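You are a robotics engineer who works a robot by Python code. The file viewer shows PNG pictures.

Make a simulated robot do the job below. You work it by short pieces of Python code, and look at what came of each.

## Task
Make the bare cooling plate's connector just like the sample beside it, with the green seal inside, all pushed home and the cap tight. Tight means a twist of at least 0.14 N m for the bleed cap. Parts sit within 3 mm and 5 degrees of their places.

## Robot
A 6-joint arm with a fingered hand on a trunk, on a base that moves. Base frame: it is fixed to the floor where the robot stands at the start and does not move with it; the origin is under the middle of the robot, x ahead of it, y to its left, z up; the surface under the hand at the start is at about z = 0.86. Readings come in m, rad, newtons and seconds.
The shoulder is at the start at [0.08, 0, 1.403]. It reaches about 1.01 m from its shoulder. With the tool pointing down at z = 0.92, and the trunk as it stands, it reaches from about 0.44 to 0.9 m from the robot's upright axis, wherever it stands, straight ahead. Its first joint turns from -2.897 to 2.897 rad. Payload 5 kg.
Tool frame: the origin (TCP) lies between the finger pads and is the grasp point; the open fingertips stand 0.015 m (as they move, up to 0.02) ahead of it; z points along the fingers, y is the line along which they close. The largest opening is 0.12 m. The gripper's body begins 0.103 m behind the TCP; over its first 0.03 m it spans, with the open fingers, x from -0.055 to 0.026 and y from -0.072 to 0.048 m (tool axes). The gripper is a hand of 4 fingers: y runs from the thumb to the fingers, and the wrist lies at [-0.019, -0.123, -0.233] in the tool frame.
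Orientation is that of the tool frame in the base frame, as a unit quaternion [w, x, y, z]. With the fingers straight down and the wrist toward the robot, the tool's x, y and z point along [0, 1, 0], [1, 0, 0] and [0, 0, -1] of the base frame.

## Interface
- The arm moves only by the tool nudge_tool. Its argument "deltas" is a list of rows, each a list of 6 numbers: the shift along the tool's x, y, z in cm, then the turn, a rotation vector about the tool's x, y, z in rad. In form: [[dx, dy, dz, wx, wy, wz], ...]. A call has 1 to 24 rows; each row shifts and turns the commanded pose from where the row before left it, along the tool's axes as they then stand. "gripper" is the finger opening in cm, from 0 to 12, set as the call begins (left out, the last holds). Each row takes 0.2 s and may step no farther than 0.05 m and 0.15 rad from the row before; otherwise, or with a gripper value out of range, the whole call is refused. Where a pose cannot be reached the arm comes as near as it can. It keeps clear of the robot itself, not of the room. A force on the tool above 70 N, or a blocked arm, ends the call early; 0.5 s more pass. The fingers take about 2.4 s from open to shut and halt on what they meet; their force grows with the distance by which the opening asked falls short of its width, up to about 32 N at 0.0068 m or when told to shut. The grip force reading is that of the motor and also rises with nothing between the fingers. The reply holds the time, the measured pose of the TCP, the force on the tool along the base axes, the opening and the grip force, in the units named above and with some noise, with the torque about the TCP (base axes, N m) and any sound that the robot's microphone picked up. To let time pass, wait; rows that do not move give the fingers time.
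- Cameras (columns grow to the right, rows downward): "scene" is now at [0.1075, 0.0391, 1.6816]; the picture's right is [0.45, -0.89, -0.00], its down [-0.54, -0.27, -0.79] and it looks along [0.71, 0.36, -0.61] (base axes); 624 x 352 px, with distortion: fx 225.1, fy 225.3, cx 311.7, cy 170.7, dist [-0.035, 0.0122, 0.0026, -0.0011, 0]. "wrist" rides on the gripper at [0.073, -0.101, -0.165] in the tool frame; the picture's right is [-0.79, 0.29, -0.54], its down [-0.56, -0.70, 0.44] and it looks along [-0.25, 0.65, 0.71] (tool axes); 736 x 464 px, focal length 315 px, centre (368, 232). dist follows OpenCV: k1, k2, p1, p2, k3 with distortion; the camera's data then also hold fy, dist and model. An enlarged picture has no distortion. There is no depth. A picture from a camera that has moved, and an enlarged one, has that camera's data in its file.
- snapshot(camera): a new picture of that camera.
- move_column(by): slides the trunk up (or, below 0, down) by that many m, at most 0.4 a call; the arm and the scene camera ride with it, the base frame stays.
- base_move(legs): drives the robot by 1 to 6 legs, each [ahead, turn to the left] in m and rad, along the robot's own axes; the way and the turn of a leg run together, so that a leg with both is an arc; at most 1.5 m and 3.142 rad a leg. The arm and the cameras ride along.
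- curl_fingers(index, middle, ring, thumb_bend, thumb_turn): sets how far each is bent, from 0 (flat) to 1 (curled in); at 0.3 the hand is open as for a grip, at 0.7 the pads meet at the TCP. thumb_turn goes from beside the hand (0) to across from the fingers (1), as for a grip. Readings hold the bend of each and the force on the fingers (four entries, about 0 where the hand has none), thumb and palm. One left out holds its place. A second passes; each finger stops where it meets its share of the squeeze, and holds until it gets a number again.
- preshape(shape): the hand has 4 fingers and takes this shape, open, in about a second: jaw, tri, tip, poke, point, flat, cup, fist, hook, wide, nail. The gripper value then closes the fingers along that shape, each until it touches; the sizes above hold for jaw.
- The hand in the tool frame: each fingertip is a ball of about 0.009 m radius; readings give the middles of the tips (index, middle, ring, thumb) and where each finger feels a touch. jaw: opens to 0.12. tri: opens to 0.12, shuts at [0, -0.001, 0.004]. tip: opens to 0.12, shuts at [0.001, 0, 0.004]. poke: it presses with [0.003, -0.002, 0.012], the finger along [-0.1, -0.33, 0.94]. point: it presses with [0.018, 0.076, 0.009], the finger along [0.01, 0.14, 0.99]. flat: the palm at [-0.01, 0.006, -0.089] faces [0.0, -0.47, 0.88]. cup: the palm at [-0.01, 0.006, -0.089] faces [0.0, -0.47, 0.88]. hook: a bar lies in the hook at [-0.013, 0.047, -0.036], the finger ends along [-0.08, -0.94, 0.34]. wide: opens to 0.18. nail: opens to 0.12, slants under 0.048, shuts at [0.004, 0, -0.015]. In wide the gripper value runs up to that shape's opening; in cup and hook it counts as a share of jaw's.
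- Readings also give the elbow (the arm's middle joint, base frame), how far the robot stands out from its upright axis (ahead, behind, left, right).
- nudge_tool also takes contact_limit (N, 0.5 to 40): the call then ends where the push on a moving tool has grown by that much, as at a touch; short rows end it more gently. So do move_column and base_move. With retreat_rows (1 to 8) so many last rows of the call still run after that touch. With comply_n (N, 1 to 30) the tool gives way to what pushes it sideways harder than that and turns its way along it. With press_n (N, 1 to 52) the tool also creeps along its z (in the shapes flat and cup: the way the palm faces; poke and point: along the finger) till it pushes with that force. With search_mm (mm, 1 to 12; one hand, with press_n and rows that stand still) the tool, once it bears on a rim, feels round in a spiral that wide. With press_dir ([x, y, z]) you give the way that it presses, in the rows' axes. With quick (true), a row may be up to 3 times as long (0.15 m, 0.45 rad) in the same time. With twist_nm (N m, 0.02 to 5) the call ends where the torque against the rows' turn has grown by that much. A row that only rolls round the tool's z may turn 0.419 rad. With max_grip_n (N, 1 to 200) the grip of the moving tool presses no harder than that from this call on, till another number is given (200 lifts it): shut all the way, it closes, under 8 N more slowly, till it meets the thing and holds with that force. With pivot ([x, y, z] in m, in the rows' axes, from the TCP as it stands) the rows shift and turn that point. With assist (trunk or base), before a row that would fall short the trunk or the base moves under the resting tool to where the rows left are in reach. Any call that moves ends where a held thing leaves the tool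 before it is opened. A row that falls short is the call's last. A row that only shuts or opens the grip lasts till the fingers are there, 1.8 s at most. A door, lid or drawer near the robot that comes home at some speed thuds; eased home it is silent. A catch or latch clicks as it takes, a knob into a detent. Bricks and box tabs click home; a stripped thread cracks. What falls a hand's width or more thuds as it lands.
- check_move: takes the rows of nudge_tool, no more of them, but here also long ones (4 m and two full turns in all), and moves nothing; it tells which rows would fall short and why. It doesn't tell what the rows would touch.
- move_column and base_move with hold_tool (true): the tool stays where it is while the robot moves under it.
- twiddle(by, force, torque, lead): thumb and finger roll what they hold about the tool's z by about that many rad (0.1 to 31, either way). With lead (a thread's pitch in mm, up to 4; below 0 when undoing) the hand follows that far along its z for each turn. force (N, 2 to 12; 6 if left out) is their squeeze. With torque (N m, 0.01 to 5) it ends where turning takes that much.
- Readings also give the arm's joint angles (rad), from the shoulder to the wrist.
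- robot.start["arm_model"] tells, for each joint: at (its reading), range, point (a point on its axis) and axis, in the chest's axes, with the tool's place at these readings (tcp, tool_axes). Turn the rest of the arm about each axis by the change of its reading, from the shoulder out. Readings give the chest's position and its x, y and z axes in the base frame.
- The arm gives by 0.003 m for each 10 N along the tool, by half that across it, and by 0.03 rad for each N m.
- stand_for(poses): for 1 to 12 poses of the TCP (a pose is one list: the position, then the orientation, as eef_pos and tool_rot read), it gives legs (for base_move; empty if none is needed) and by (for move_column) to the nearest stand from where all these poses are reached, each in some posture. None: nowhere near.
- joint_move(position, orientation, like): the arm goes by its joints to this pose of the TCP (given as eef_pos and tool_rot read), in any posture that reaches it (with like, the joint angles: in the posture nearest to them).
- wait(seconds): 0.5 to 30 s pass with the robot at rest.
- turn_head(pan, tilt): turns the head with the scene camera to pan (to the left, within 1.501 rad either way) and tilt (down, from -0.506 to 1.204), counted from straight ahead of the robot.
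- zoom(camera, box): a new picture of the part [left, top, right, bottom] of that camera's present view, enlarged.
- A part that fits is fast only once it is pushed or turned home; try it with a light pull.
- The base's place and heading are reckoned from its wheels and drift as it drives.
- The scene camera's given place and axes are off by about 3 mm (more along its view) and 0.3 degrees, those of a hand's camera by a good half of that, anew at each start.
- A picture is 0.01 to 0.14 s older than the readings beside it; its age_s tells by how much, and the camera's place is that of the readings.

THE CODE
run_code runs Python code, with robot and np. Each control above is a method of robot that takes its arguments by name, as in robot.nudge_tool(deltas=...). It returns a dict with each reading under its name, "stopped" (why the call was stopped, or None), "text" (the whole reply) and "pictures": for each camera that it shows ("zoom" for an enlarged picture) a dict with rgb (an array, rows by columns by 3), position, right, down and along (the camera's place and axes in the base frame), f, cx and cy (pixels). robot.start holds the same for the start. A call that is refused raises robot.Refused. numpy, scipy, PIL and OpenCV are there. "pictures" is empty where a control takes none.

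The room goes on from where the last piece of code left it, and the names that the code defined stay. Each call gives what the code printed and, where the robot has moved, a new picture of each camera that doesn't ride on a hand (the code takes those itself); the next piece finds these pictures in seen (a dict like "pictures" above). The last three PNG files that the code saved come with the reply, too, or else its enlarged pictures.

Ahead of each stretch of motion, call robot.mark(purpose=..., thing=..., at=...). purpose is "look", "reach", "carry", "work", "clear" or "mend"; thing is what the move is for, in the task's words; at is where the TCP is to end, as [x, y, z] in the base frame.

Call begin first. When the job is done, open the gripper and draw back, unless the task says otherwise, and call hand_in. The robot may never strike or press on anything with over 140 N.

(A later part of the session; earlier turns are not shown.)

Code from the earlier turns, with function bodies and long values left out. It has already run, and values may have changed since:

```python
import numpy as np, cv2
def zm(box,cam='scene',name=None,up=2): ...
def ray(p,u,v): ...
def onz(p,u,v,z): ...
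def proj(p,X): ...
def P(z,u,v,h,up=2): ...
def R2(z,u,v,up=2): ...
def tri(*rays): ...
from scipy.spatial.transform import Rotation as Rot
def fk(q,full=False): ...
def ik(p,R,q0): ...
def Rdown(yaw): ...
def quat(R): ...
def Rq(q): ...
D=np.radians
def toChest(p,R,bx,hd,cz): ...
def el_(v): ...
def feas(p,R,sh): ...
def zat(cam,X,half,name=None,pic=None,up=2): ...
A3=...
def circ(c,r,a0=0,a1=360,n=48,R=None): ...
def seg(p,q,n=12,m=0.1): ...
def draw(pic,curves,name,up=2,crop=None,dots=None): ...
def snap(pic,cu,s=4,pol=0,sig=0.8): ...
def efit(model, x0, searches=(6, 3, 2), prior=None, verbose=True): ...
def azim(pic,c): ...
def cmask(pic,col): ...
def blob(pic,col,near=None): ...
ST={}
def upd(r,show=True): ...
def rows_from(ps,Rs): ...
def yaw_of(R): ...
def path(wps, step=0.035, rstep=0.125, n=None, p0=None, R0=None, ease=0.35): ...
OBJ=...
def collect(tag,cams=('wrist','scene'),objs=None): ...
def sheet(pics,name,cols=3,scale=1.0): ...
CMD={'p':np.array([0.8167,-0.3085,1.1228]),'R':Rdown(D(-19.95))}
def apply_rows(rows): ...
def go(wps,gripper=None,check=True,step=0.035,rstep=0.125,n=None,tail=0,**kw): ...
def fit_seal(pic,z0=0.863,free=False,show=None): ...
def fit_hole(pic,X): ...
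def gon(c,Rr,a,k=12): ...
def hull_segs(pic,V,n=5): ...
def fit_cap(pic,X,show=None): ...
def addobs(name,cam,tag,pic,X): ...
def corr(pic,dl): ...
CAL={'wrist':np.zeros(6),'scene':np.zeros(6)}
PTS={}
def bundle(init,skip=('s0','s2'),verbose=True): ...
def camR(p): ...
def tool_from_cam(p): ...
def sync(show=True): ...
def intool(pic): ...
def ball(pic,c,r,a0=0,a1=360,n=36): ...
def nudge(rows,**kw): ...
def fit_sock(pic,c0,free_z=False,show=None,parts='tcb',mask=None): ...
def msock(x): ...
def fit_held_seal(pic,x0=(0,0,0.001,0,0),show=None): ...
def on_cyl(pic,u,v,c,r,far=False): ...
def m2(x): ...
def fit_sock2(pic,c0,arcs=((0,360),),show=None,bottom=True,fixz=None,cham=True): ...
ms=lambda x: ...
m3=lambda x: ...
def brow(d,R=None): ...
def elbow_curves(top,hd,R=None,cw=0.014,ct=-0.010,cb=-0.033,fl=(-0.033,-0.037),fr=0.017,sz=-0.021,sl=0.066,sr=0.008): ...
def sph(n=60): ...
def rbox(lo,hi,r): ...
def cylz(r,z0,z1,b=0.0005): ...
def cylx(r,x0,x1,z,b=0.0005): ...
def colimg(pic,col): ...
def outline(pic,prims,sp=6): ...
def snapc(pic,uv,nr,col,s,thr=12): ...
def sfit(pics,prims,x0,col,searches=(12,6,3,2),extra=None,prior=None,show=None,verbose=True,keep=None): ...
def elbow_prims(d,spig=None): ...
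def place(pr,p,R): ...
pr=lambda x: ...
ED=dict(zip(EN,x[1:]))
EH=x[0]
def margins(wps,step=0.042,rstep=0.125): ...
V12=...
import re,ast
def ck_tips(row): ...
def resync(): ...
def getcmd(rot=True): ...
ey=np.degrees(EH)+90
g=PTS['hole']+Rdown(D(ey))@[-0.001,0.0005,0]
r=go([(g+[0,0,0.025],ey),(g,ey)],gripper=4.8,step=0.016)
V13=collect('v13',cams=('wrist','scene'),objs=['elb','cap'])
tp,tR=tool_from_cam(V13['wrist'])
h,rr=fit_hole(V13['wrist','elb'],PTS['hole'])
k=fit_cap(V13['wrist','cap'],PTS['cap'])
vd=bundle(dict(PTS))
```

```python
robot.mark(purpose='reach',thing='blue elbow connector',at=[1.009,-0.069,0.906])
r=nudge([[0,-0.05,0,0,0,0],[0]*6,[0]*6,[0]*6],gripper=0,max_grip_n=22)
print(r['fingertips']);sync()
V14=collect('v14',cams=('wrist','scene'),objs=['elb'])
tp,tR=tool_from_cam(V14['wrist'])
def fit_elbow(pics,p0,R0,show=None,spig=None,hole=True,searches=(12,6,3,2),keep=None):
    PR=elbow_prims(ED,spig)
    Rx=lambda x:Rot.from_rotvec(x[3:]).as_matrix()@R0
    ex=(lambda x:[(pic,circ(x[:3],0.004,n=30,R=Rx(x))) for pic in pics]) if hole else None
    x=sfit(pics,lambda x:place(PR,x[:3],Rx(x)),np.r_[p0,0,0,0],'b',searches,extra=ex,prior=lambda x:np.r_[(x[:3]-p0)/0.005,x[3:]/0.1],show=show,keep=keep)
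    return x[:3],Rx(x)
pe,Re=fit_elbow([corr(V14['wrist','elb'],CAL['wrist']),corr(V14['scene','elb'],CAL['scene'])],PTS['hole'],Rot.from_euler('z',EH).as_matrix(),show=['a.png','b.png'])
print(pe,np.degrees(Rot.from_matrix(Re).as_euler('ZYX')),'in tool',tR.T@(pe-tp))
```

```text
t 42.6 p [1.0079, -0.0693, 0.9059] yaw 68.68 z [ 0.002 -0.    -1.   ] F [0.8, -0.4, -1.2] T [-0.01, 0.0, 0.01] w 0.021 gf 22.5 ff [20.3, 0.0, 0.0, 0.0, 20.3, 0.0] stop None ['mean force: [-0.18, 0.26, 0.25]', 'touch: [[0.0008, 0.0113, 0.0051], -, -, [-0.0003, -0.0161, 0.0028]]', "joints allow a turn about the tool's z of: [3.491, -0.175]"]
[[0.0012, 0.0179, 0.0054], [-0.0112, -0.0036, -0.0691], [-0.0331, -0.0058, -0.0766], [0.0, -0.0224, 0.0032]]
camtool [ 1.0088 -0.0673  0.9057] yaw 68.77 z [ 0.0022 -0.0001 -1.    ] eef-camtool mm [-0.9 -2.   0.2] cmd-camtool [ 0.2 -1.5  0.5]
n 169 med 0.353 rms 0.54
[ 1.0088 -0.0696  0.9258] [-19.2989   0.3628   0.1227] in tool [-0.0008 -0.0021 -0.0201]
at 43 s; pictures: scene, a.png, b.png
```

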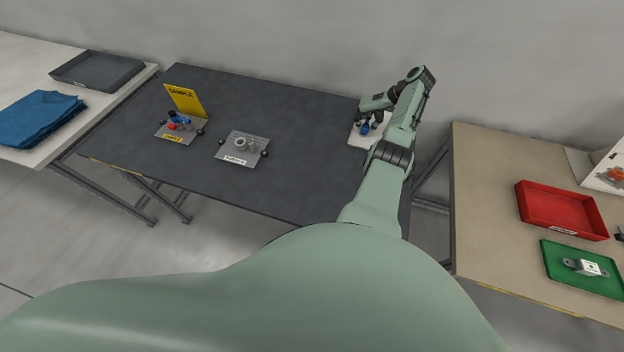

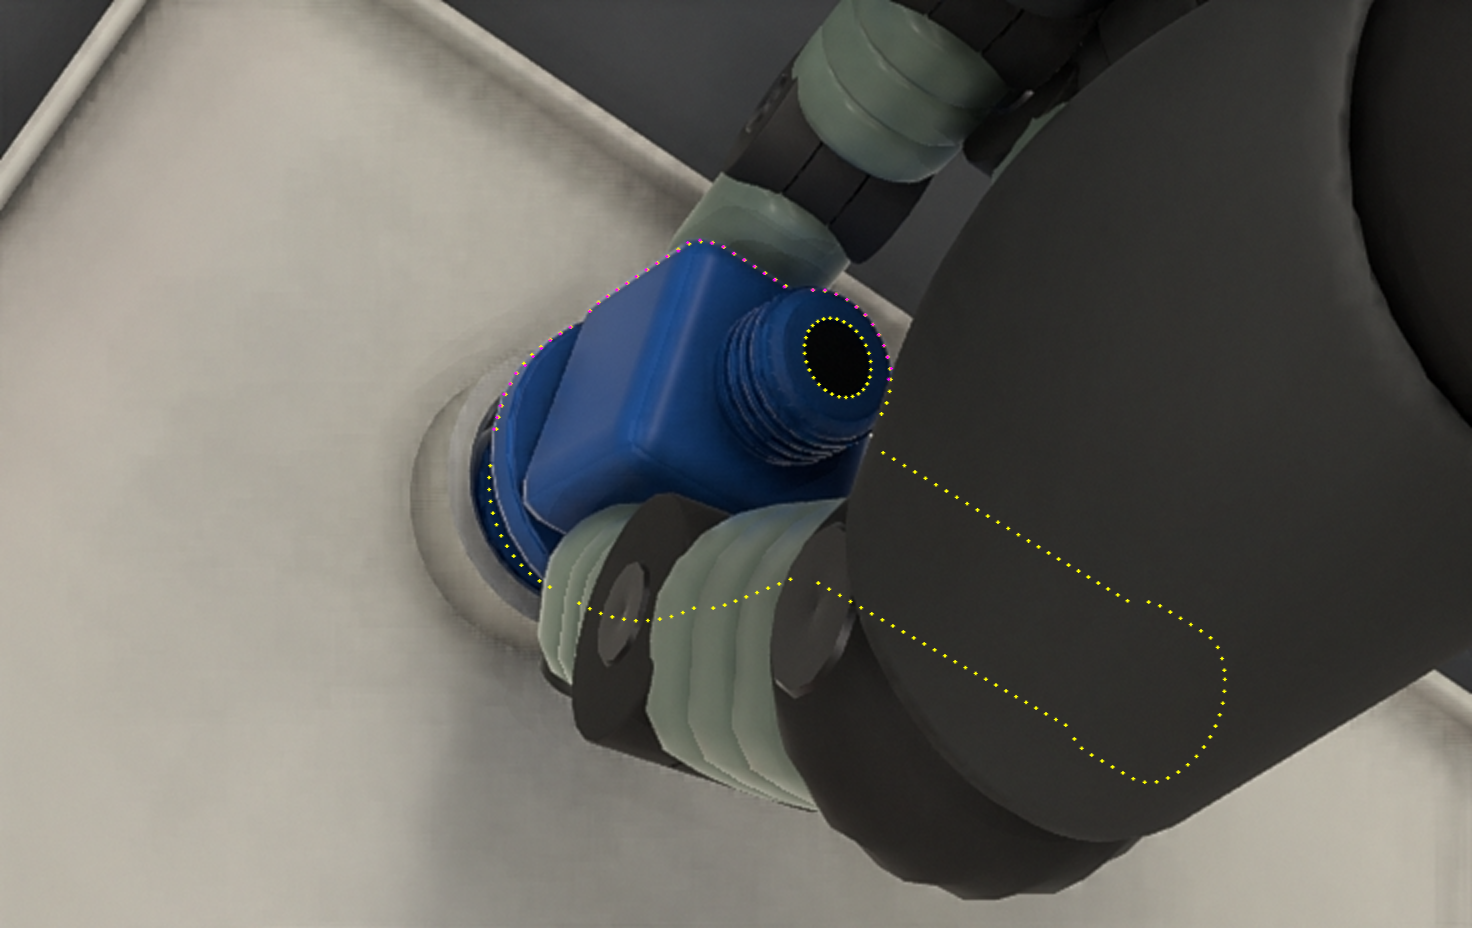

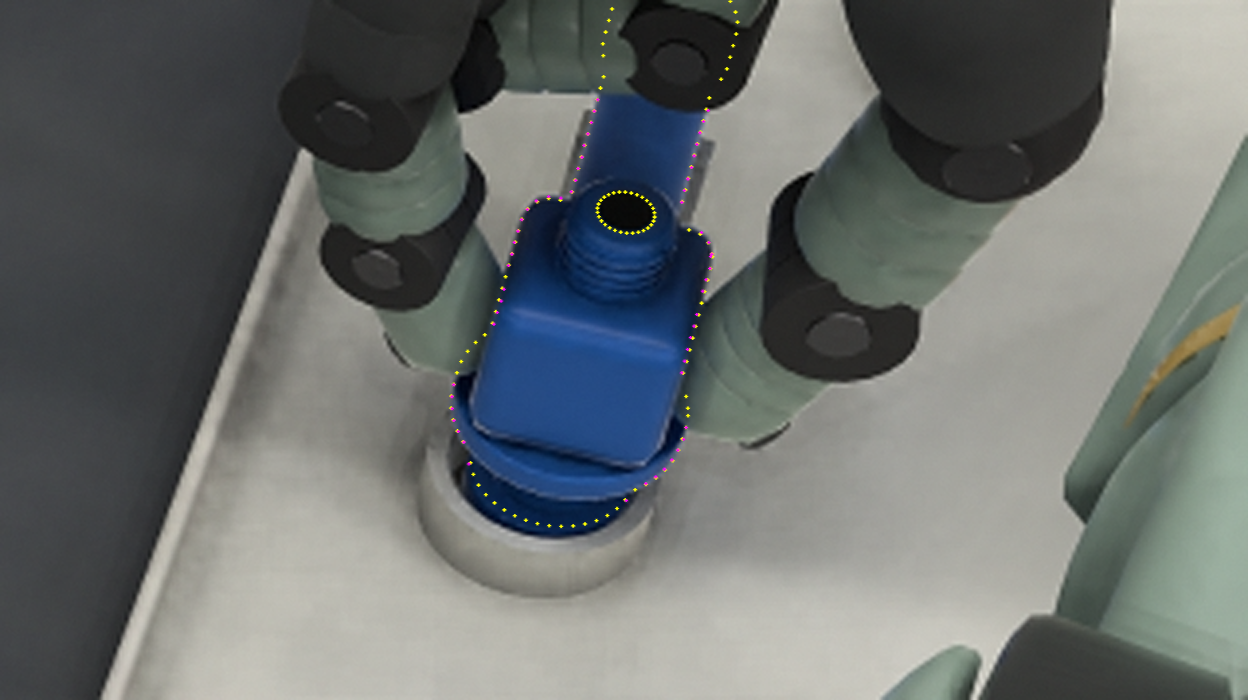

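```python
eT=tR.T@(pe-tp);eR=tR.T@Re
SOCK=PTS['sock'].copy();PH=-19.2
ty=PH-90-(np.degrees(Rot.from_matrix(Re).as_euler('ZYX'))[0]-yaw_of(tR));print('place yaw',ty)
eb=eT+eR@[0,0,-0.0625]
hov=SOCK+[0,0,0.010]-Rdown(D(ty))@eb;print(hov)
p=CMD['p']
wps=[(p+[0,0,0.03],ey),([1.0,-0.03,0.965],62),([0.975,0.2,0.995],12),(hov+[-0.004,-0.03,0.03],ty+1),(hov,ty)]
o=margins(wps,0.036,0.11)
robot.mark(purpose='carry',thing='blue elbow connector',at=list(hov))
assert np.nanmax(o[:,5])<1.97
r=go(wps,step=0.036,rstep=0.11);print(r['fingertips']);sync()
OBJ['sock']=(list(SOCK+[0,0,0.015]),0.06)
V15=collect('v15',objs=['sock'])
V15['s2']=zat('scene',SOCK+[-0.005,-0.02,0.025],0.055)
sheet([V15['wrist','sock'],V15['s2']],'a.png',2,1.25)
```

```text
place yaw -21.130847081723317
[0.9435 0.4172 0.9627]
20 rows; max d 0.722 max bend 1.89 min elbow z 0.990
t 47.1 p [0.9435, 0.4181, 0.9622] yaw -20.94 z [-0.002 -0.004 -1.   ] F [-0.5, -0.4, 0.0] T [-0.01, 0.01, 0.02] w 0.0209 gf 22.0 ff [20.1, 0.1, 0.0, 0.0, 20.1, 0.0] stop None ['touch: [[0.0011, 0.0119, 0.005], -, -, [-0.0001, -0.0161, 0.0032]]', "joints allow a turn about the tool's z of: [0.524, -2.443]"]
cmd [0.9435 0.4172 0.9627] meas-cmd mm [-0.   0.9 -0.5]
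[[0.0025, 0.0174, 0.0053], [-0.0112, -0.0036, -0.0691], [-0.0339, -0.005, -0.077], [0.0, -0.0221, 0.0032]]
camtool [0.9441 0.4191 0.9633] yaw -20.72 z [-0.0022 -0.0054 -1.    ] eef-camtool mm [-0.6 -1.  -1.1] cmd-camtool [-0.6 -1.9 -0.6]
at 47 s; pictures: scene, a.png
```

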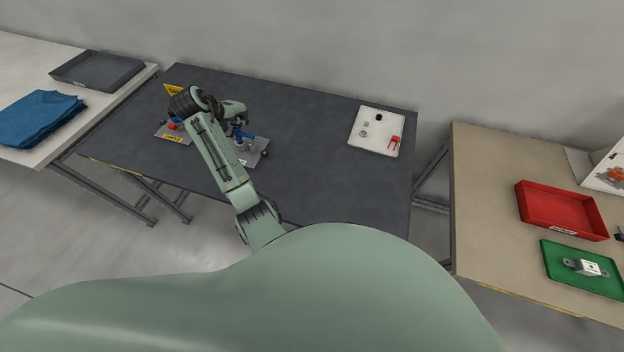

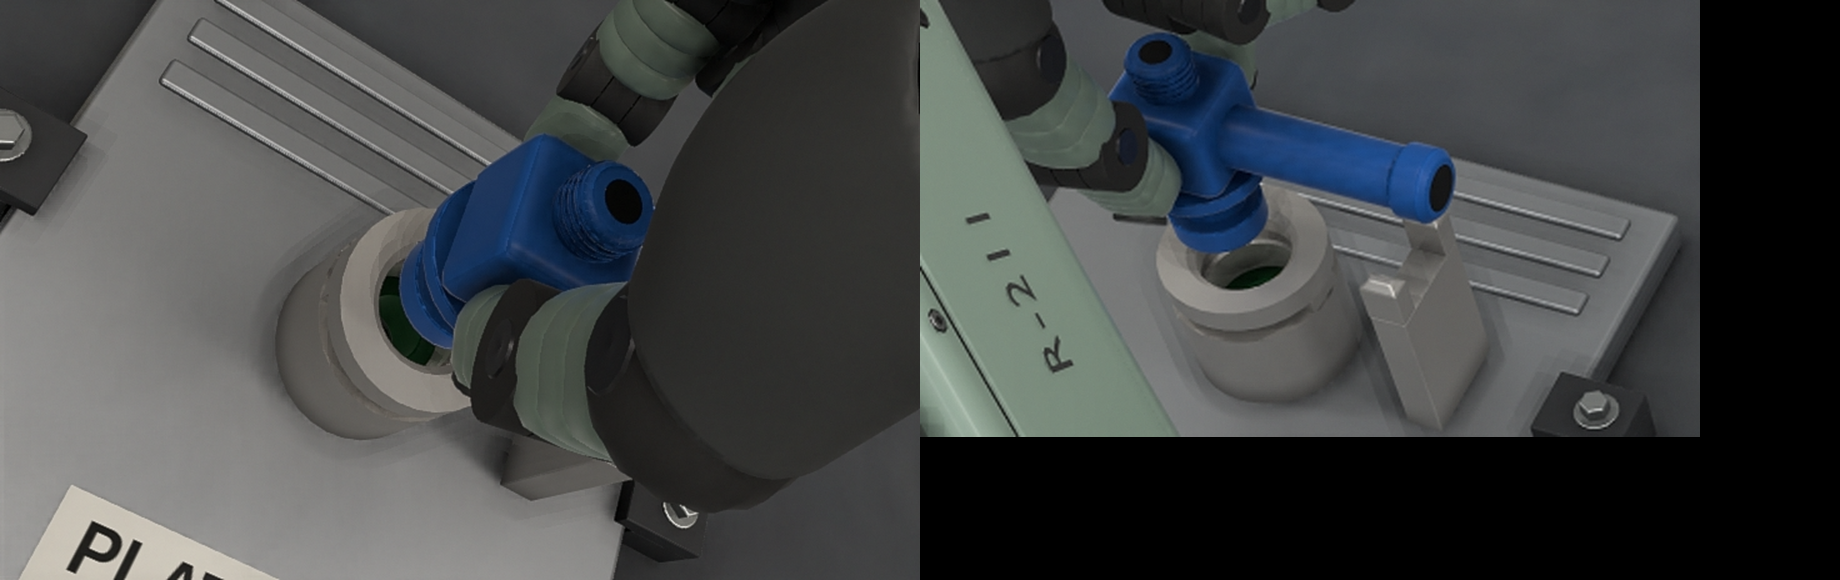

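```python
def align(pic,cam,arcs,cham,bot,show=None):
    # shift the camera sideways so that the socket lies at SOCK in this picture
    q=corr(pic,CAL[cam]);az=azim(q,SOCK)
    d=SOCK-q['position'];d/=np.linalg.norm(d);e1=np.cross(d,[0,0,1]);e1/=np.linalg.norm(e1);e2=np.cross(d,e1)
    def ms(x):
        c=SOCK+x[0]*e1+x[1]*e2
        o=[(q,circ(c,0.022,az+a0,az+a1,max(6,int((a1-a0)/4)))) for a0,a1 in arcs]
        o+=[(q,circ(c,0.0145,az+a0,az+a1,max(6,int((a1-a0)/5)))) for a0,a1 in cham]
        o+=[(q,circ(c-[0,0,0.038],0.022,az+a0,az+a1,max(6,int((a1-a0)/4)))) for a0,a1 in bot]
        return o
    x=efit(ms,[0,0],(9,4,2));print(cam,'shift mm',(1000*x).round(2))
    if show: draw(q,[m[1] for m in ms(x)],show)
    q=dict(q);q['position']=q['position']-x[0]*e1-x[1]*e2
    return q
V15['w2']=zat('wrist',SOCK+[0,0,0.026],0.048)
tp,tR=tool_from_cam(V15['wrist'])
qw=align(V15['w2'],'wrist',[(-120,50)],[(-70,40)],[(-60,60)],'c.png')
qs=align(V15['s2'],'scene',[(-90,130)],[(-60,70)],[(-50,70)])
p0=tp+tR@eT;R0=tR@eR
PR=lambda sp:elbow_prims(ED,sp)
Rx=lambda x:Rot.from_rotvec(x[3:6]).as_matrix()@R0
x=sfit([qw,qs],lambda x:place(PR(x[6]),x[:3],Rx(x)),np.r_[p0,0,0,0,0.021],'b',extra=lambda x:[(pic,circ(x[:3],0.004,n=30,R=Rx(x))) for pic in (qw,qs)],show=['a.png','b.png'])
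pe,Re=x[:3],Rx(x);print('spigot',x[6],'top',pe,np.degrees(Rot.from_matrix(Re).as_euler('ZYX')),'axis',Re[:,2])
print('bottom - socket',1000*(pe+Re@[0,0,ED['fb']-x[6]]-SOCK),'top - socket',1000*(pe-SOCK))
```

```text
n 93 med 0.13 rms 0.199
wrist shift mm [-0.1  -0.25]
n 94 med 0.246 rms 0.525
scene shift mm [-0.14 -0.32]
n 239 med 0.205 rms 0.383
spigot 0.021156275238060768 top [0.9416 0.4192 0.9832] [-108.2728    0.6584   -0.1975] axis [-0.0003 -0.012   0.9999]
bottom - socket [ 0.1683  2.2323 10.7665] top - socket [ 0.1478  1.4869 72.9183]
at 47 s; pictures: c.png, a.png, b.png
```

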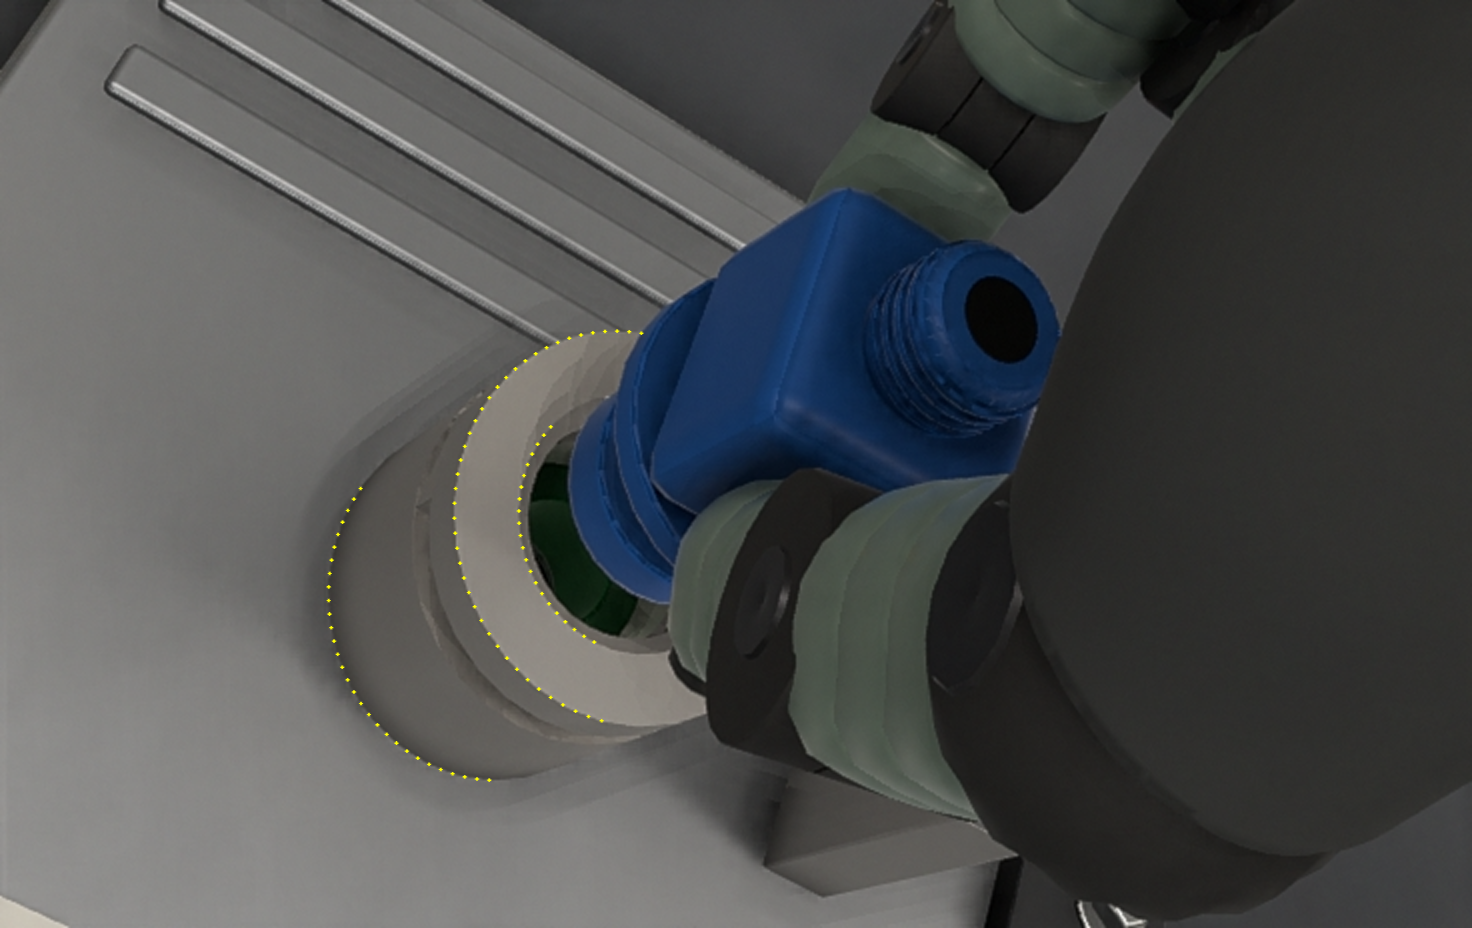

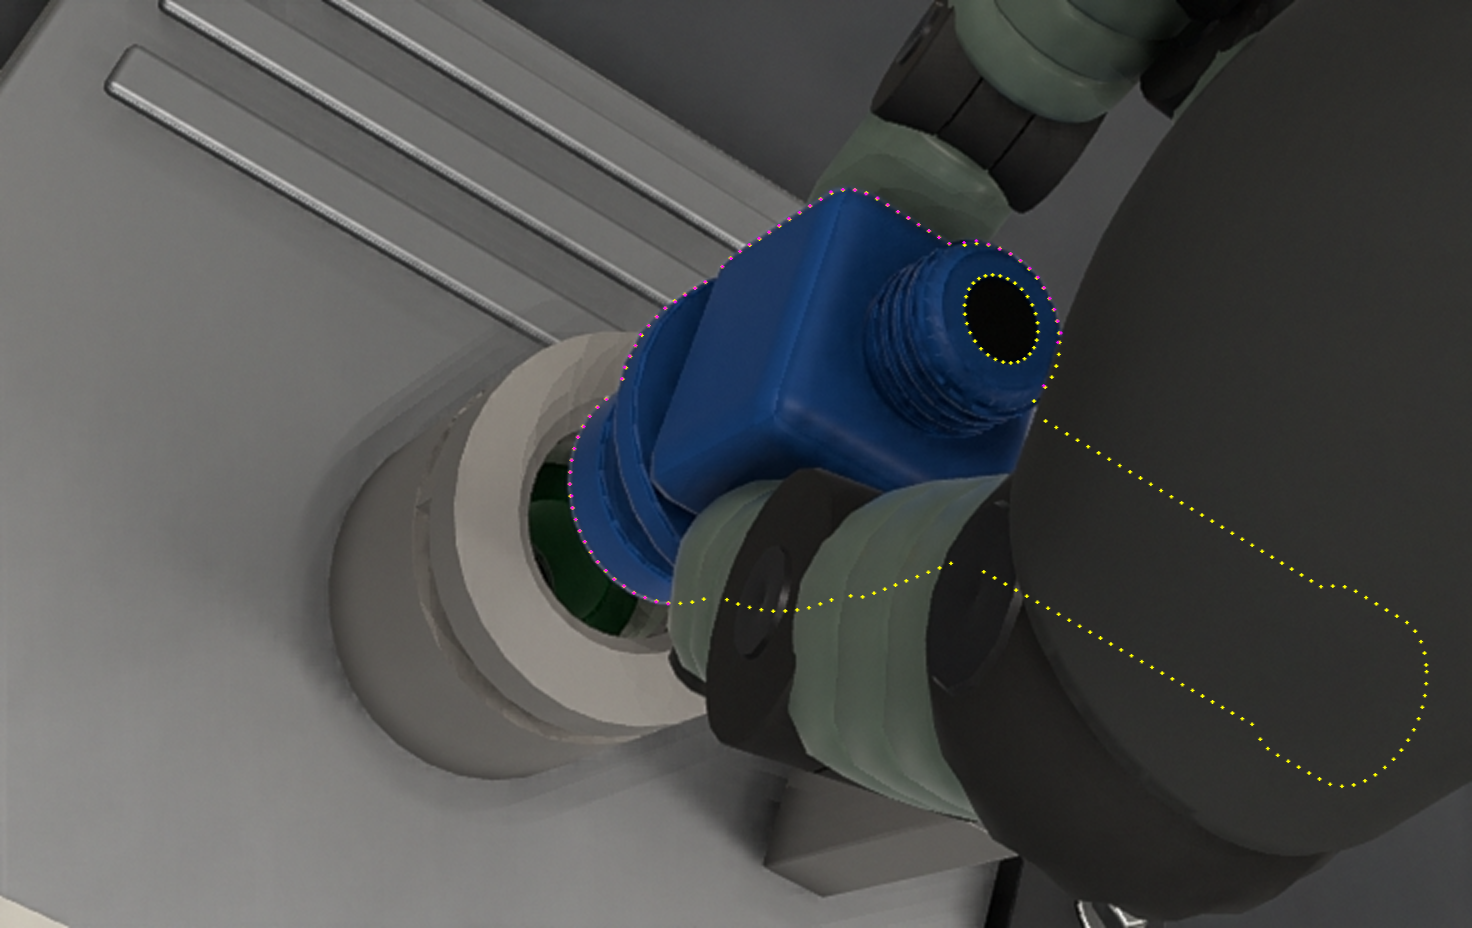

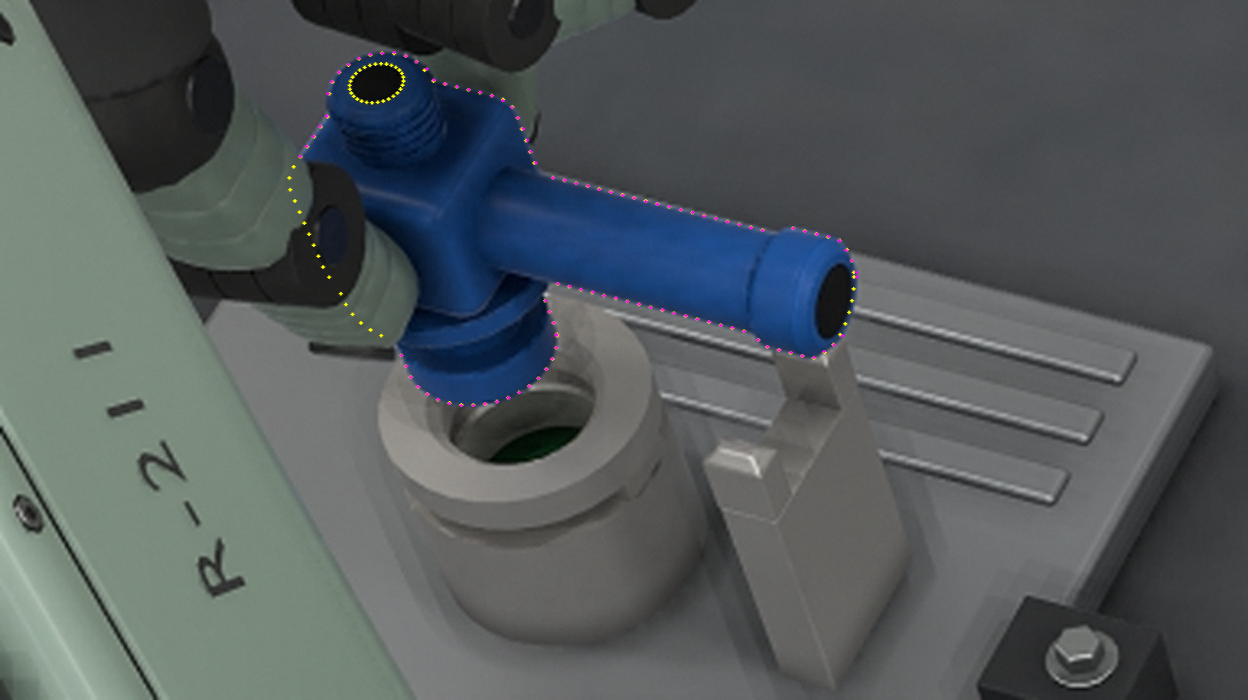

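```python
ED['sp']=0.0212
for uv in [(740,455)]:
    for h in (0.924,0.926,0.928): X=P(qs,*uv,h)-SOCK;print(h,Rot.from_euler('z',D(-PH)).apply(X)*1000)
def rigid_rows(dp,drot,pivot,n):
    # rows that turn the commanded pose by drot (base) about pivot and shift it by dp
    ps=[];Rs=[]
    for s in np.linspace(0,1,n+1):
        Q=Rot.from_rotvec(np.array(drot)*s).as_matrix();ps.append(pivot+Q@(CMD['p']-pivot)+np.array(dp)*s);Rs.append(Q@CMD['R'])
    return rows_from(ps,Rs),Rs[-1]
bt=pe+Re@[0,0,ED['fb']-ED['sp']]
rows,Rn=rigid_rows([-0.00017,-0.0020,-0.007],[-0.008,0,D(-0.8)],bt,2)
rows+=[brow([0,0,-0.002],Rn)]*5
robot.mark(purpose='carry',thing='blue elbow connector',at=[0.943,0.415,0.946])
r=nudge(rows,contact_limit=6);sync()
def look_elbow(p0,R0,show=('a.png','b.png'),warcs=([(-110,40)],[],[(-60,60)]),sarcs=([(-40,110)],[],[(-40,70)])):
    w=zat('wrist',SOCK+[0,0,0.018],0.046);s=zat('scene',SOCK+[-0.005,-0.02,0.015],0.05)
    qw=align(w,'wrist',*warcs);qs=align(s,'scene',*sarcs)
    Rx=lambda x:Rot.from_rotvec(x[3:6]).as_matrix()@R0
    sp=max(0.003,min(ED['sp'],p0[2]+ED['fb']-SOCK[2]-0.002));PR=elbow_prims(ED,sp)
    x=sfit([qw,qs],lambda x:place(PR,x[:3],Rx(x)),np.r_[p0,0,0,0],'b',extra=lambda x:[(pic,circ(x[:3],0.004,n=30,R=Rx(x))) for pic in (qw,qs)],show=show)
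    pe,Re=x[:3],Rx(x);print('top - socket',(1000*(pe-SOCK)).round(2),'flange gap %.2f'%(1000*(pe[2]+ED['fb']-SOCK[2])),'heading %.2f'%np.degrees(Rot.from_matrix(Re).as_euler('ZYX'))[0],'axis',Re[:,2],'bottom',(1000*(pe+Re@[0,0,ED['fb']-ED['sp']]-SOCK)).round(2))
    return pe,Re,qw,qs
eT=tR.T@(pe-tp);eR=tR.T@Re
tp,tR=sync(False)
pe,Re,qw,qs=look_elbow(tp+tR@eT,tR@eR)
```

```text
0.924 [ -8.9708 -48.5447  13.698 ]
0.926 [-10.3165 -49.7235  15.698 ]
0.928 [-11.6622 -50.9023  17.698 ]
t 49.0 p [0.9433, 0.417, 0.9446] yaw -21.76 z [-0.002 -0.004 -1.   ] F [-0.3, 0.3, -0.5] T [0.0, -0.01, -0.04] w 0.0199 gf 22.2 ff [20.3, 0.0, 0.0, 0.1, 20.3, 0.1] stop None ['touch: [[0.0012, 0.0132, 0.0048], -, -, [0.0007, -0.0147, 0.0027]]', "joints allow a turn about the tool's z of: [0.524, -2.443]"]
camtool [0.9432 0.4156 0.9458] yaw -21.66 z [-0.0003 -0.0023 -1.    ] eef-camtool mm [ 0.1  1.4 -1.2] cmd-camtool [ 0.1 -0.  -0.1]
n 67 med 0.172 rms 0.336
wrist shift mm [ 0.81 -0.51]
n 43 med 0.223 rms 0.53
scene shift mm [-0.19 -0.28]
n 209 med 0.246 rms 0.471
top - socket [ 0.02 -1.4  55.4 ] flange gap 14.40 heading -110.05 axis [-0.0002 -0.0159  0.9999] bottom [ 0.03 -0.41 -6.79]
at 49 s; pictures: scene, a.png, b.png
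```

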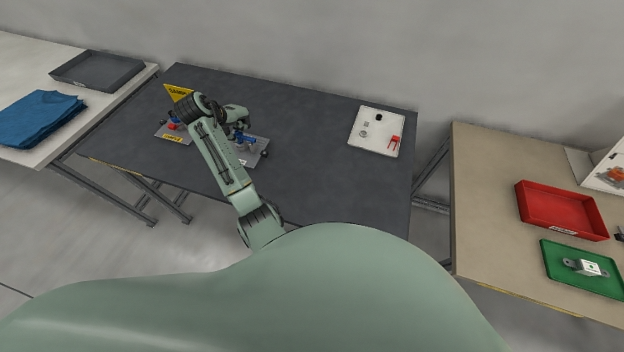

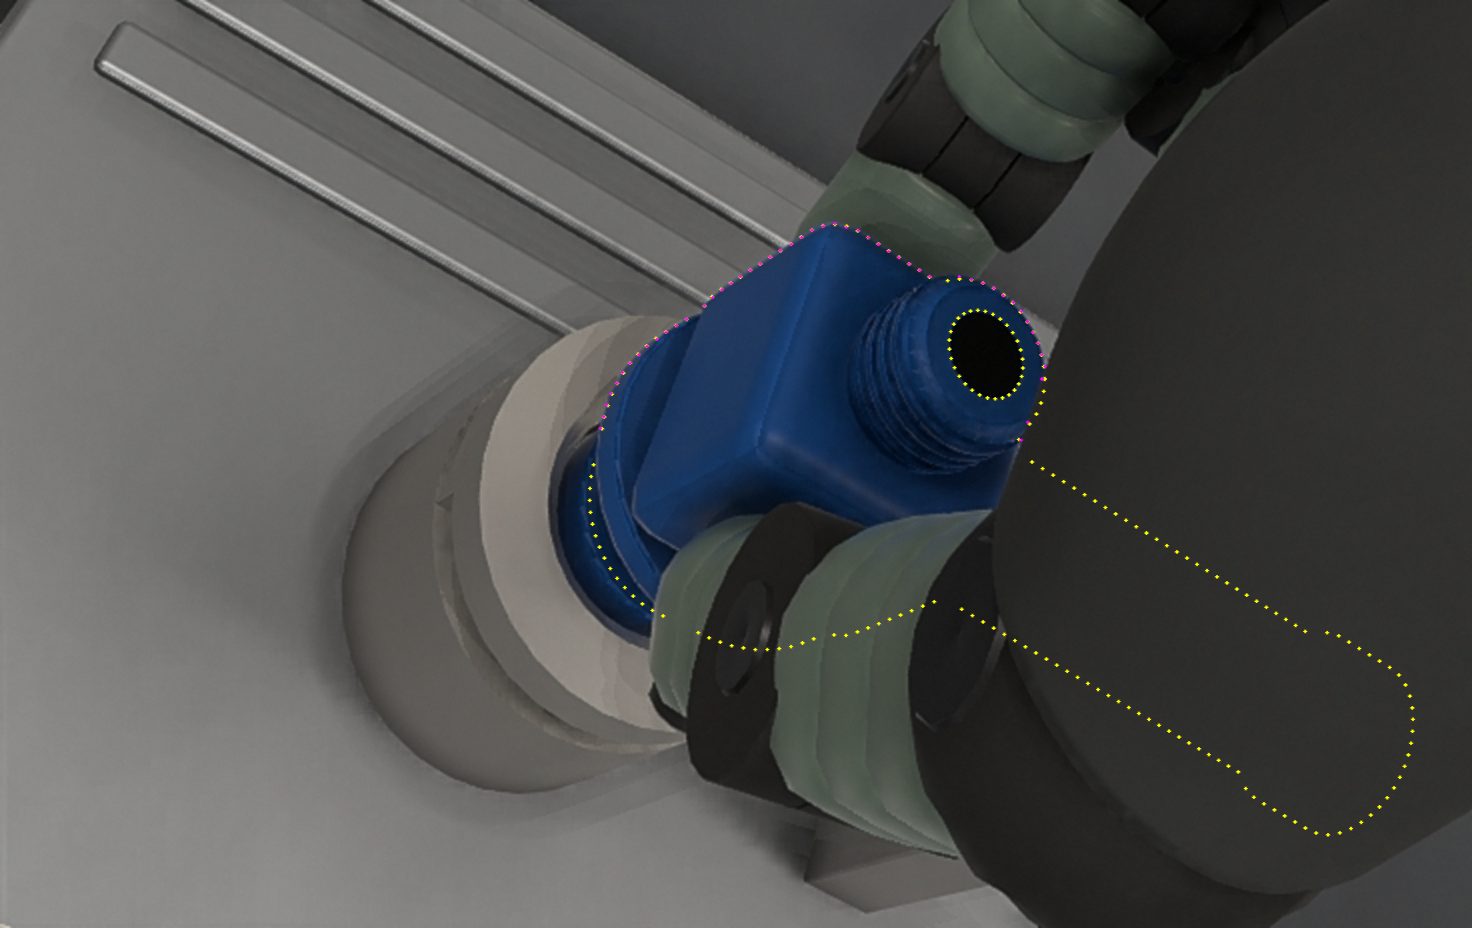

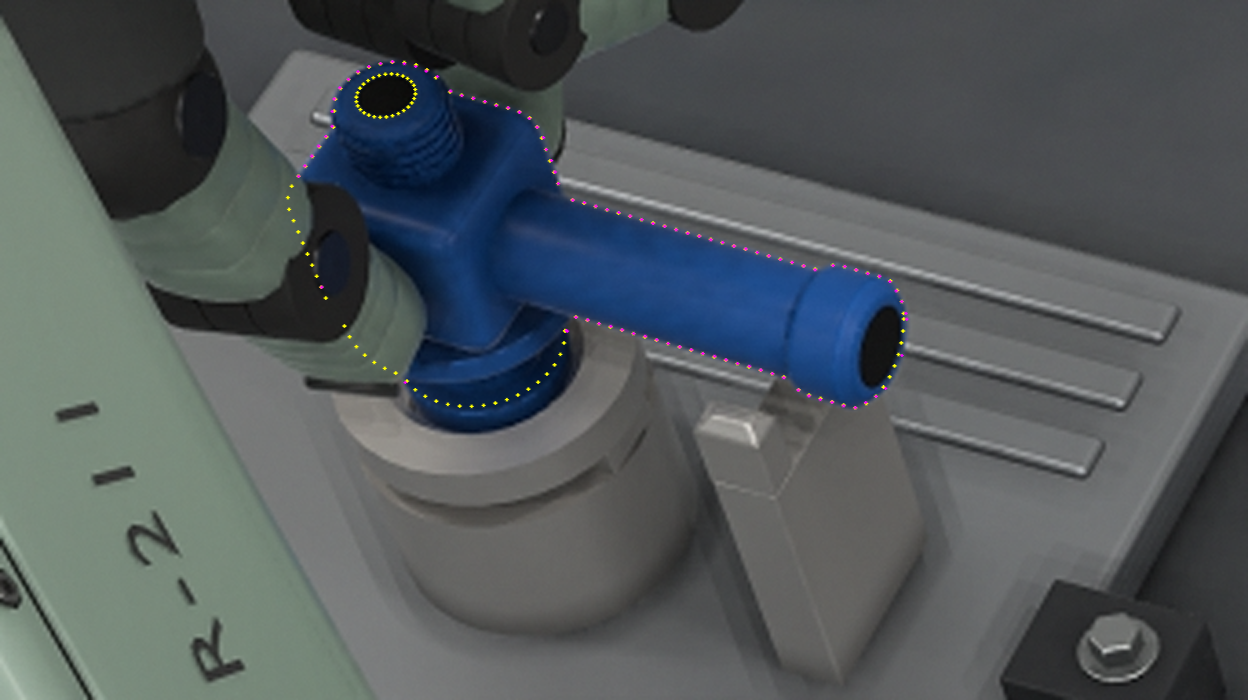

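```python
eT=tR.T@(pe-tp);eR=tR.T@Re
rows,Rn=rigid_rows([0,0.0007,-0.004],[0,0,D(0.7)],pe,2)
rows+=[brow([0,0,-0.002],Rn)]*4+[brow([0,0,-0.001],Rn)]*7
robot.mark(purpose='work',thing='blue elbow connector',at=[0.943,0.416,0.931])
r=nudge(rows,contact_limit=10);print(r['fingertips'])
tp,tR=sync()
pe,Re,qw,qs=look_elbow(tp+tR@eT,tR@eR,warcs=([(-100,25)],[],[(-60,60)]),sarcs=([(-10,80)],[],[(-40,70)]))
```

```text
t 51.9 p [0.9427, 0.4172, 0.9296] yaw -21.03 z [ 0.002 -0.011 -1.   ] F [-0.1, 1.4, 7.9] T [0.04, 0.0, 0.0] w 0.0196 gf 22.4 ff [21.0, 0.1, 0.1, 0.0, 22.5, 0.0] stop None ['touch: [[0.0007, 0.0126, 0.005], -, -, [0.001, -0.0159, 0.0035]]', "joints allow a turn about the tool's z of: [0.698, -2.967]", 'heard: snap']
[[0.0012, 0.0171, 0.0051], [-0.0112, -0.0036, -0.0691], [-0.0339, -0.005, -0.077], [0.0014, -0.0213, 0.0031]]
camtool [0.9445 0.4173 0.9312] yaw -21.05 z [ 0.0029 -0.0101 -0.9999] eef-camtool mm [-1.8 -0.1 -1.6] cmd-camtool [-1.2 -1.  -4.5]
n 60 med 0.193 rms 0.353
wrist shift mm [-0.75 -0.24]
n 30 med 0.358 rms 0.723
scene shift mm [-0.17 -0.35]
n 216 med 0.263 rms 0.446
top - socket [-0.1   0.   41.25] flange gap 0.25 heading -109.99 axis [ 0.001  -0.0025  1.    ] bottom [ -0.16   0.16 -20.95]
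at 52 s; pictures: scene, a.png, b.png
```

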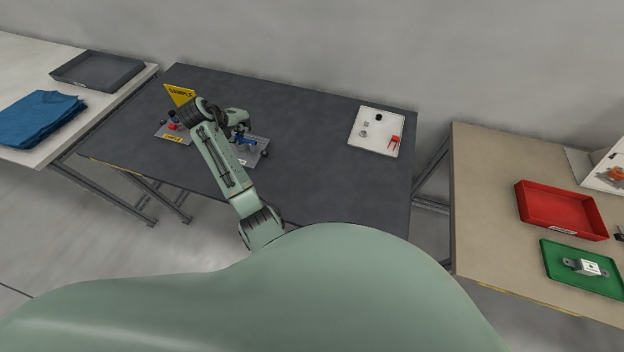

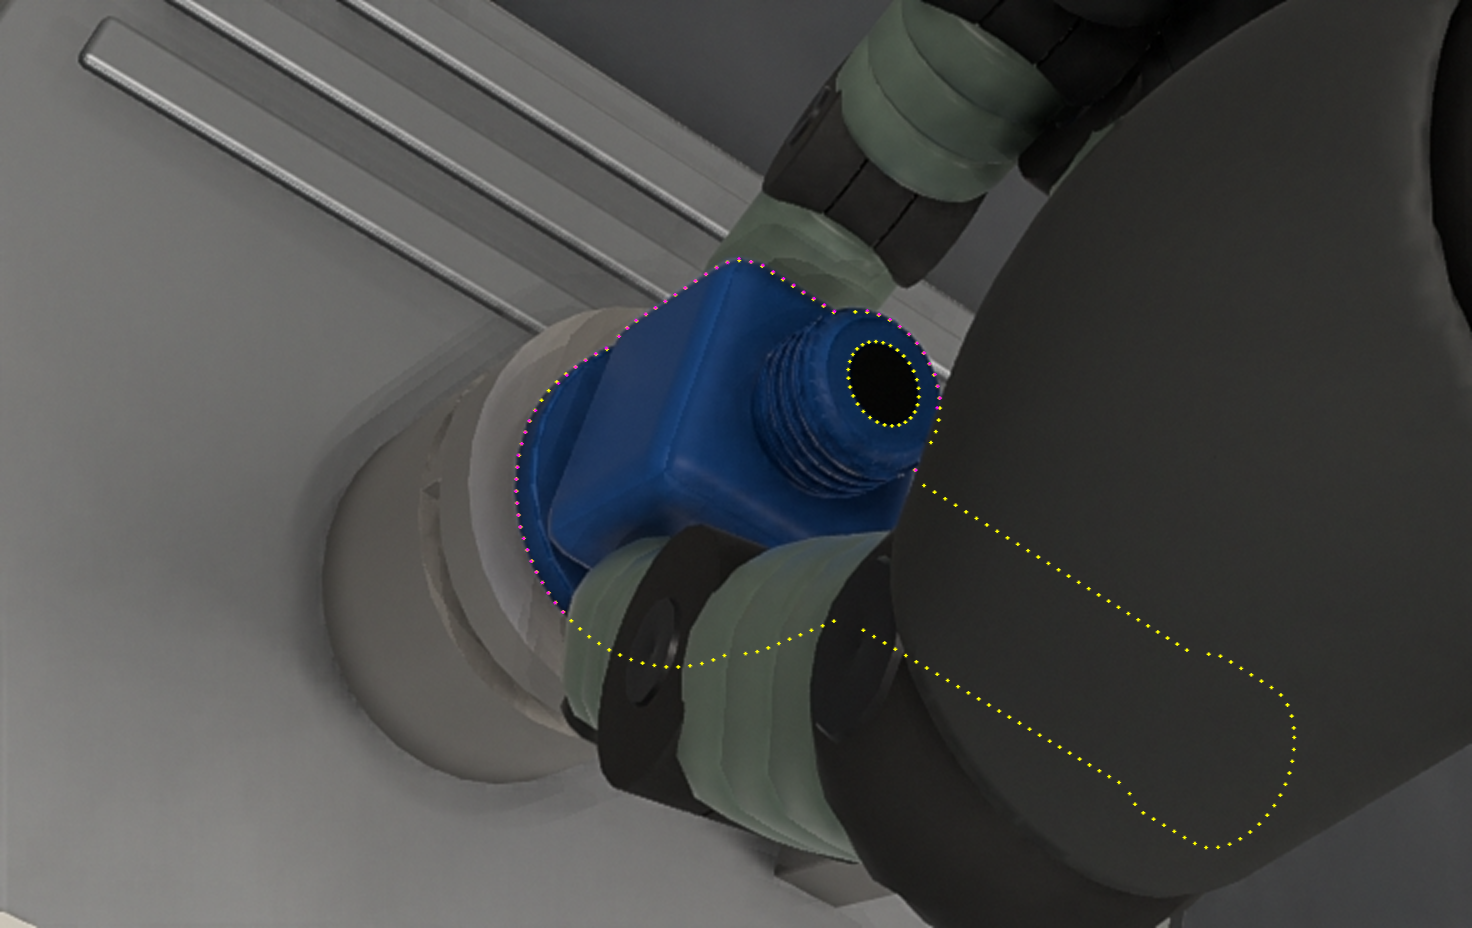

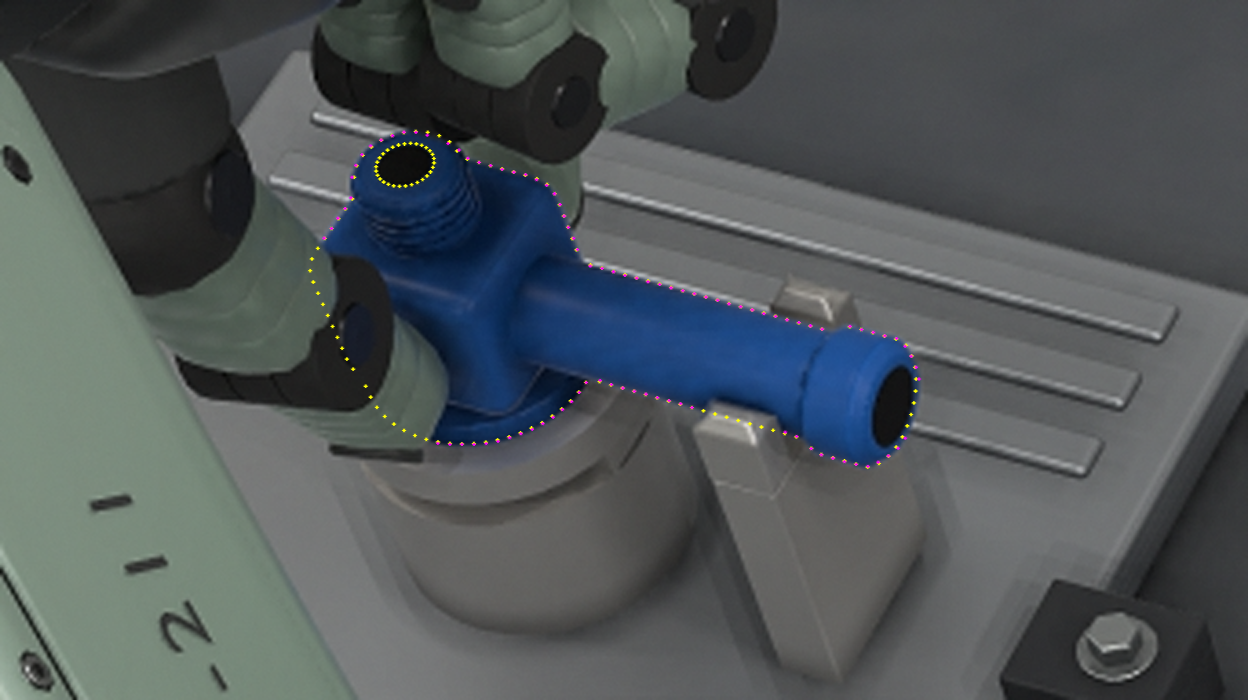

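```python
robot.mark(purpose='work',thing='blue elbow connector',at=[0.944,0.417,0.930])
r=nudge([brow([0,0,-0.0015])]*4+[[0]*6]*2);print(r['fingertips'])
tp,tR=sync()
pe,Re,qw,qs=look_elbow(pe,Re,show=None,warcs=([(-100,25)],[],[(-60,60)]),sarcs=([(-10,80)],[],[(-40,70)]))
# the sample, for comparison
qa=corr(A3['a'],CAL['scene']);top0=P(qa,518,171,SOCK[2]+0.047);SS=np.array([top0[0],top0[1],SOCK[2]]);print(SS)
az=azim(qa,SS)
xs=efit(lambda x:[(qa,circ([x[0],x[1],SOCK[2]],0.022,az-10,az+60,16)),(qa,circ([x[0],x[1],SOCK[2]],0.022,az-100,az-60,10)),(qa,circ([x[0],x[1],SOCK[2]-0.038],0.022,az-30,az+60,20))],SS[:2],(8,4,2));SS[:2]=xs;print(SS)
PR=elbow_prims(ED,0.003);PR=[PR[0],PR[2],PR[3],PR[4]]
xx=sfit([qa],lambda x:place(PR,[SS[0],SS[1],x[0]],Rot.from_euler('z',x[1]).as_matrix()),[SOCK[2]+0.041,D(-109)],'b',(6,3,2),show=['a.png'])
print('sample elbow top above its socket',1000*(xx[0]-SOCK[2]),np.degrees(xx[1]))
```

```text
t 53.2 p [0.9427, 0.4173, 0.9291] yaw -21.03 z [ 0.008 -0.009 -1.   ] F [-1.5, 0.3, 16.0] T [0.05, 0.08, 0.03] w 0.0196 gf 22.1 ff [21.7, 0.0, 0.0, 0.1, 23.4, 0.0] stop None ['mean force: [-0.99, 1.04, 15.55]', 'touch: [[0.0012, 0.0115, 0.0054], -, -, [0.0012, -0.0161, 0.0029]]', "joints allow a turn about the tool's z of: [0.698, -2.967]"]
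[[0.0012, 0.0171, 0.0051], [-0.0112, -0.0036, -0.0691], [-0.0339, -0.005, -0.077], [0.0004, -0.0224, 0.0025]]
camtool [0.9441 0.417  0.9299] yaw -21.09 z [ 0.0065 -0.0092 -0.9999] eef-camtool mm [-1.4  0.3 -0.8] cmd-camtool [-0.7 -0.8 -9.2]
n 59 med 0.24 rms 0.327
wrist shift mm [-0.17  0.01]
n 27 med 0.206 rms 0.542
scene shift mm [-0.08 -0.3 ]
n 216 med 0.223 rms 0.386
top - socket [-0.02  0.12 41.02] flange gap 0.02 heading -109.98 axis [0.0008 0.0015 1.    ] bottom [ -0.07   0.03 -21.18]
[1.0563 0.6916 0.9103]
n 23 med 0.576 rms 0.994
[1.0602 0.6932 0.9103]
n 35 med 0.789 rms 0.837
sample elbow top above its socket 41.48841707437179 -111.06023589321751
at 53 s; pictures: scene, a.png
```

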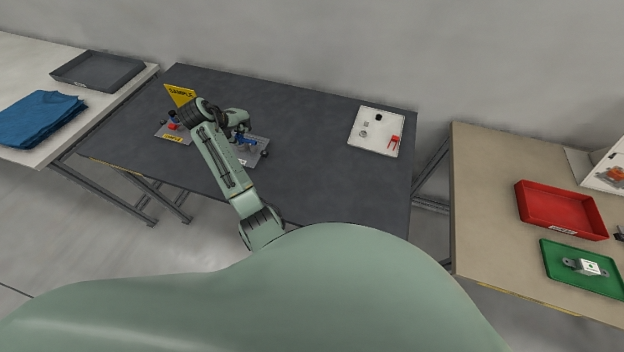

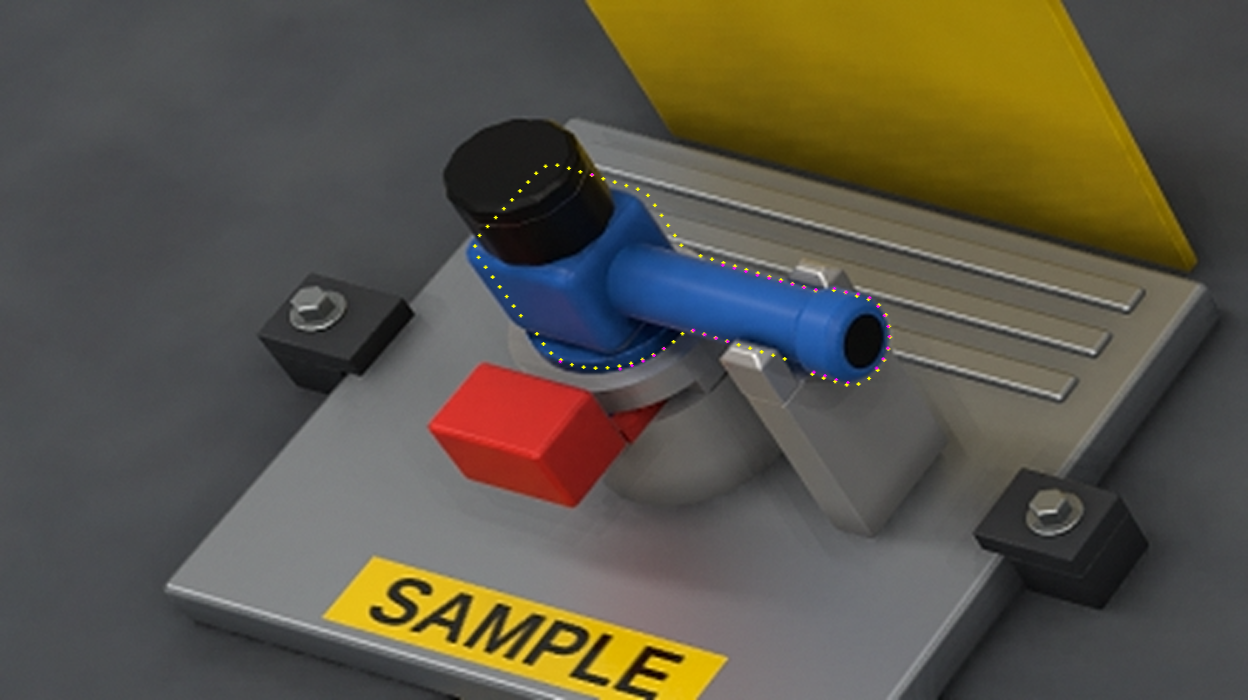

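```python
robot.mark(purpose='work',thing='blue elbow connector',at=[0.9435,0.4165,0.932])
r=nudge([brow([0,0,0.004])]*2+[brow([0,0,0.002])]*2+[[0]*6]*3)
tp,tR=sync()
pe,Re,qw,qs=look_elbow(pe,Re,show=None,warcs=([(-100,25)],[],[(-60,60)]),sarcs=([(-10,80)],[],[(-40,70)]))
```

```text
t 54.9 p [0.943, 0.4175, 0.9306] yaw -21.19 z [-0.001 -0.013 -1.   ] F [-1.2, -0.4, -5.0] T [-0.02, -0.02, -0.03] w 0.0194 gf 22.2 ff [19.8, 0.1, 0.0, 0.0, 20.3, 0.0] stop None ['mean force: [-0.83, -0.21, -3.7]', 'touch: [[0.0009, 0.0118, 0.0051], -, -, [0.0002, -0.0164, 0.0033]]', "joints allow a turn about the tool's z of: [0.698, -2.967]"]
camtool [0.9443 0.4173 0.9312] yaw -21.13 z [-0.0007 -0.014  -0.9999] eef-camtool mm [-1.3  0.2 -0.6] cmd-camtool [-1.  -1.   1.5]
n 60 med 0.232 rms 0.388
wrist shift mm [-0.4  -0.05]
n 27 med 0.245 rms 0.636
scene shift mm [-0.01 -0.4 ]
n 225 med 0.25 rms 0.464
top - socket [-0.02  0.05 41.06] flange gap 0.06 heading -109.96 axis [0.0007 0.0001 1.    ] bottom [ -0.06   0.05 -21.14]
at 55 s; pictures: scene, 227_zoom.png, 229_zoom.png
```

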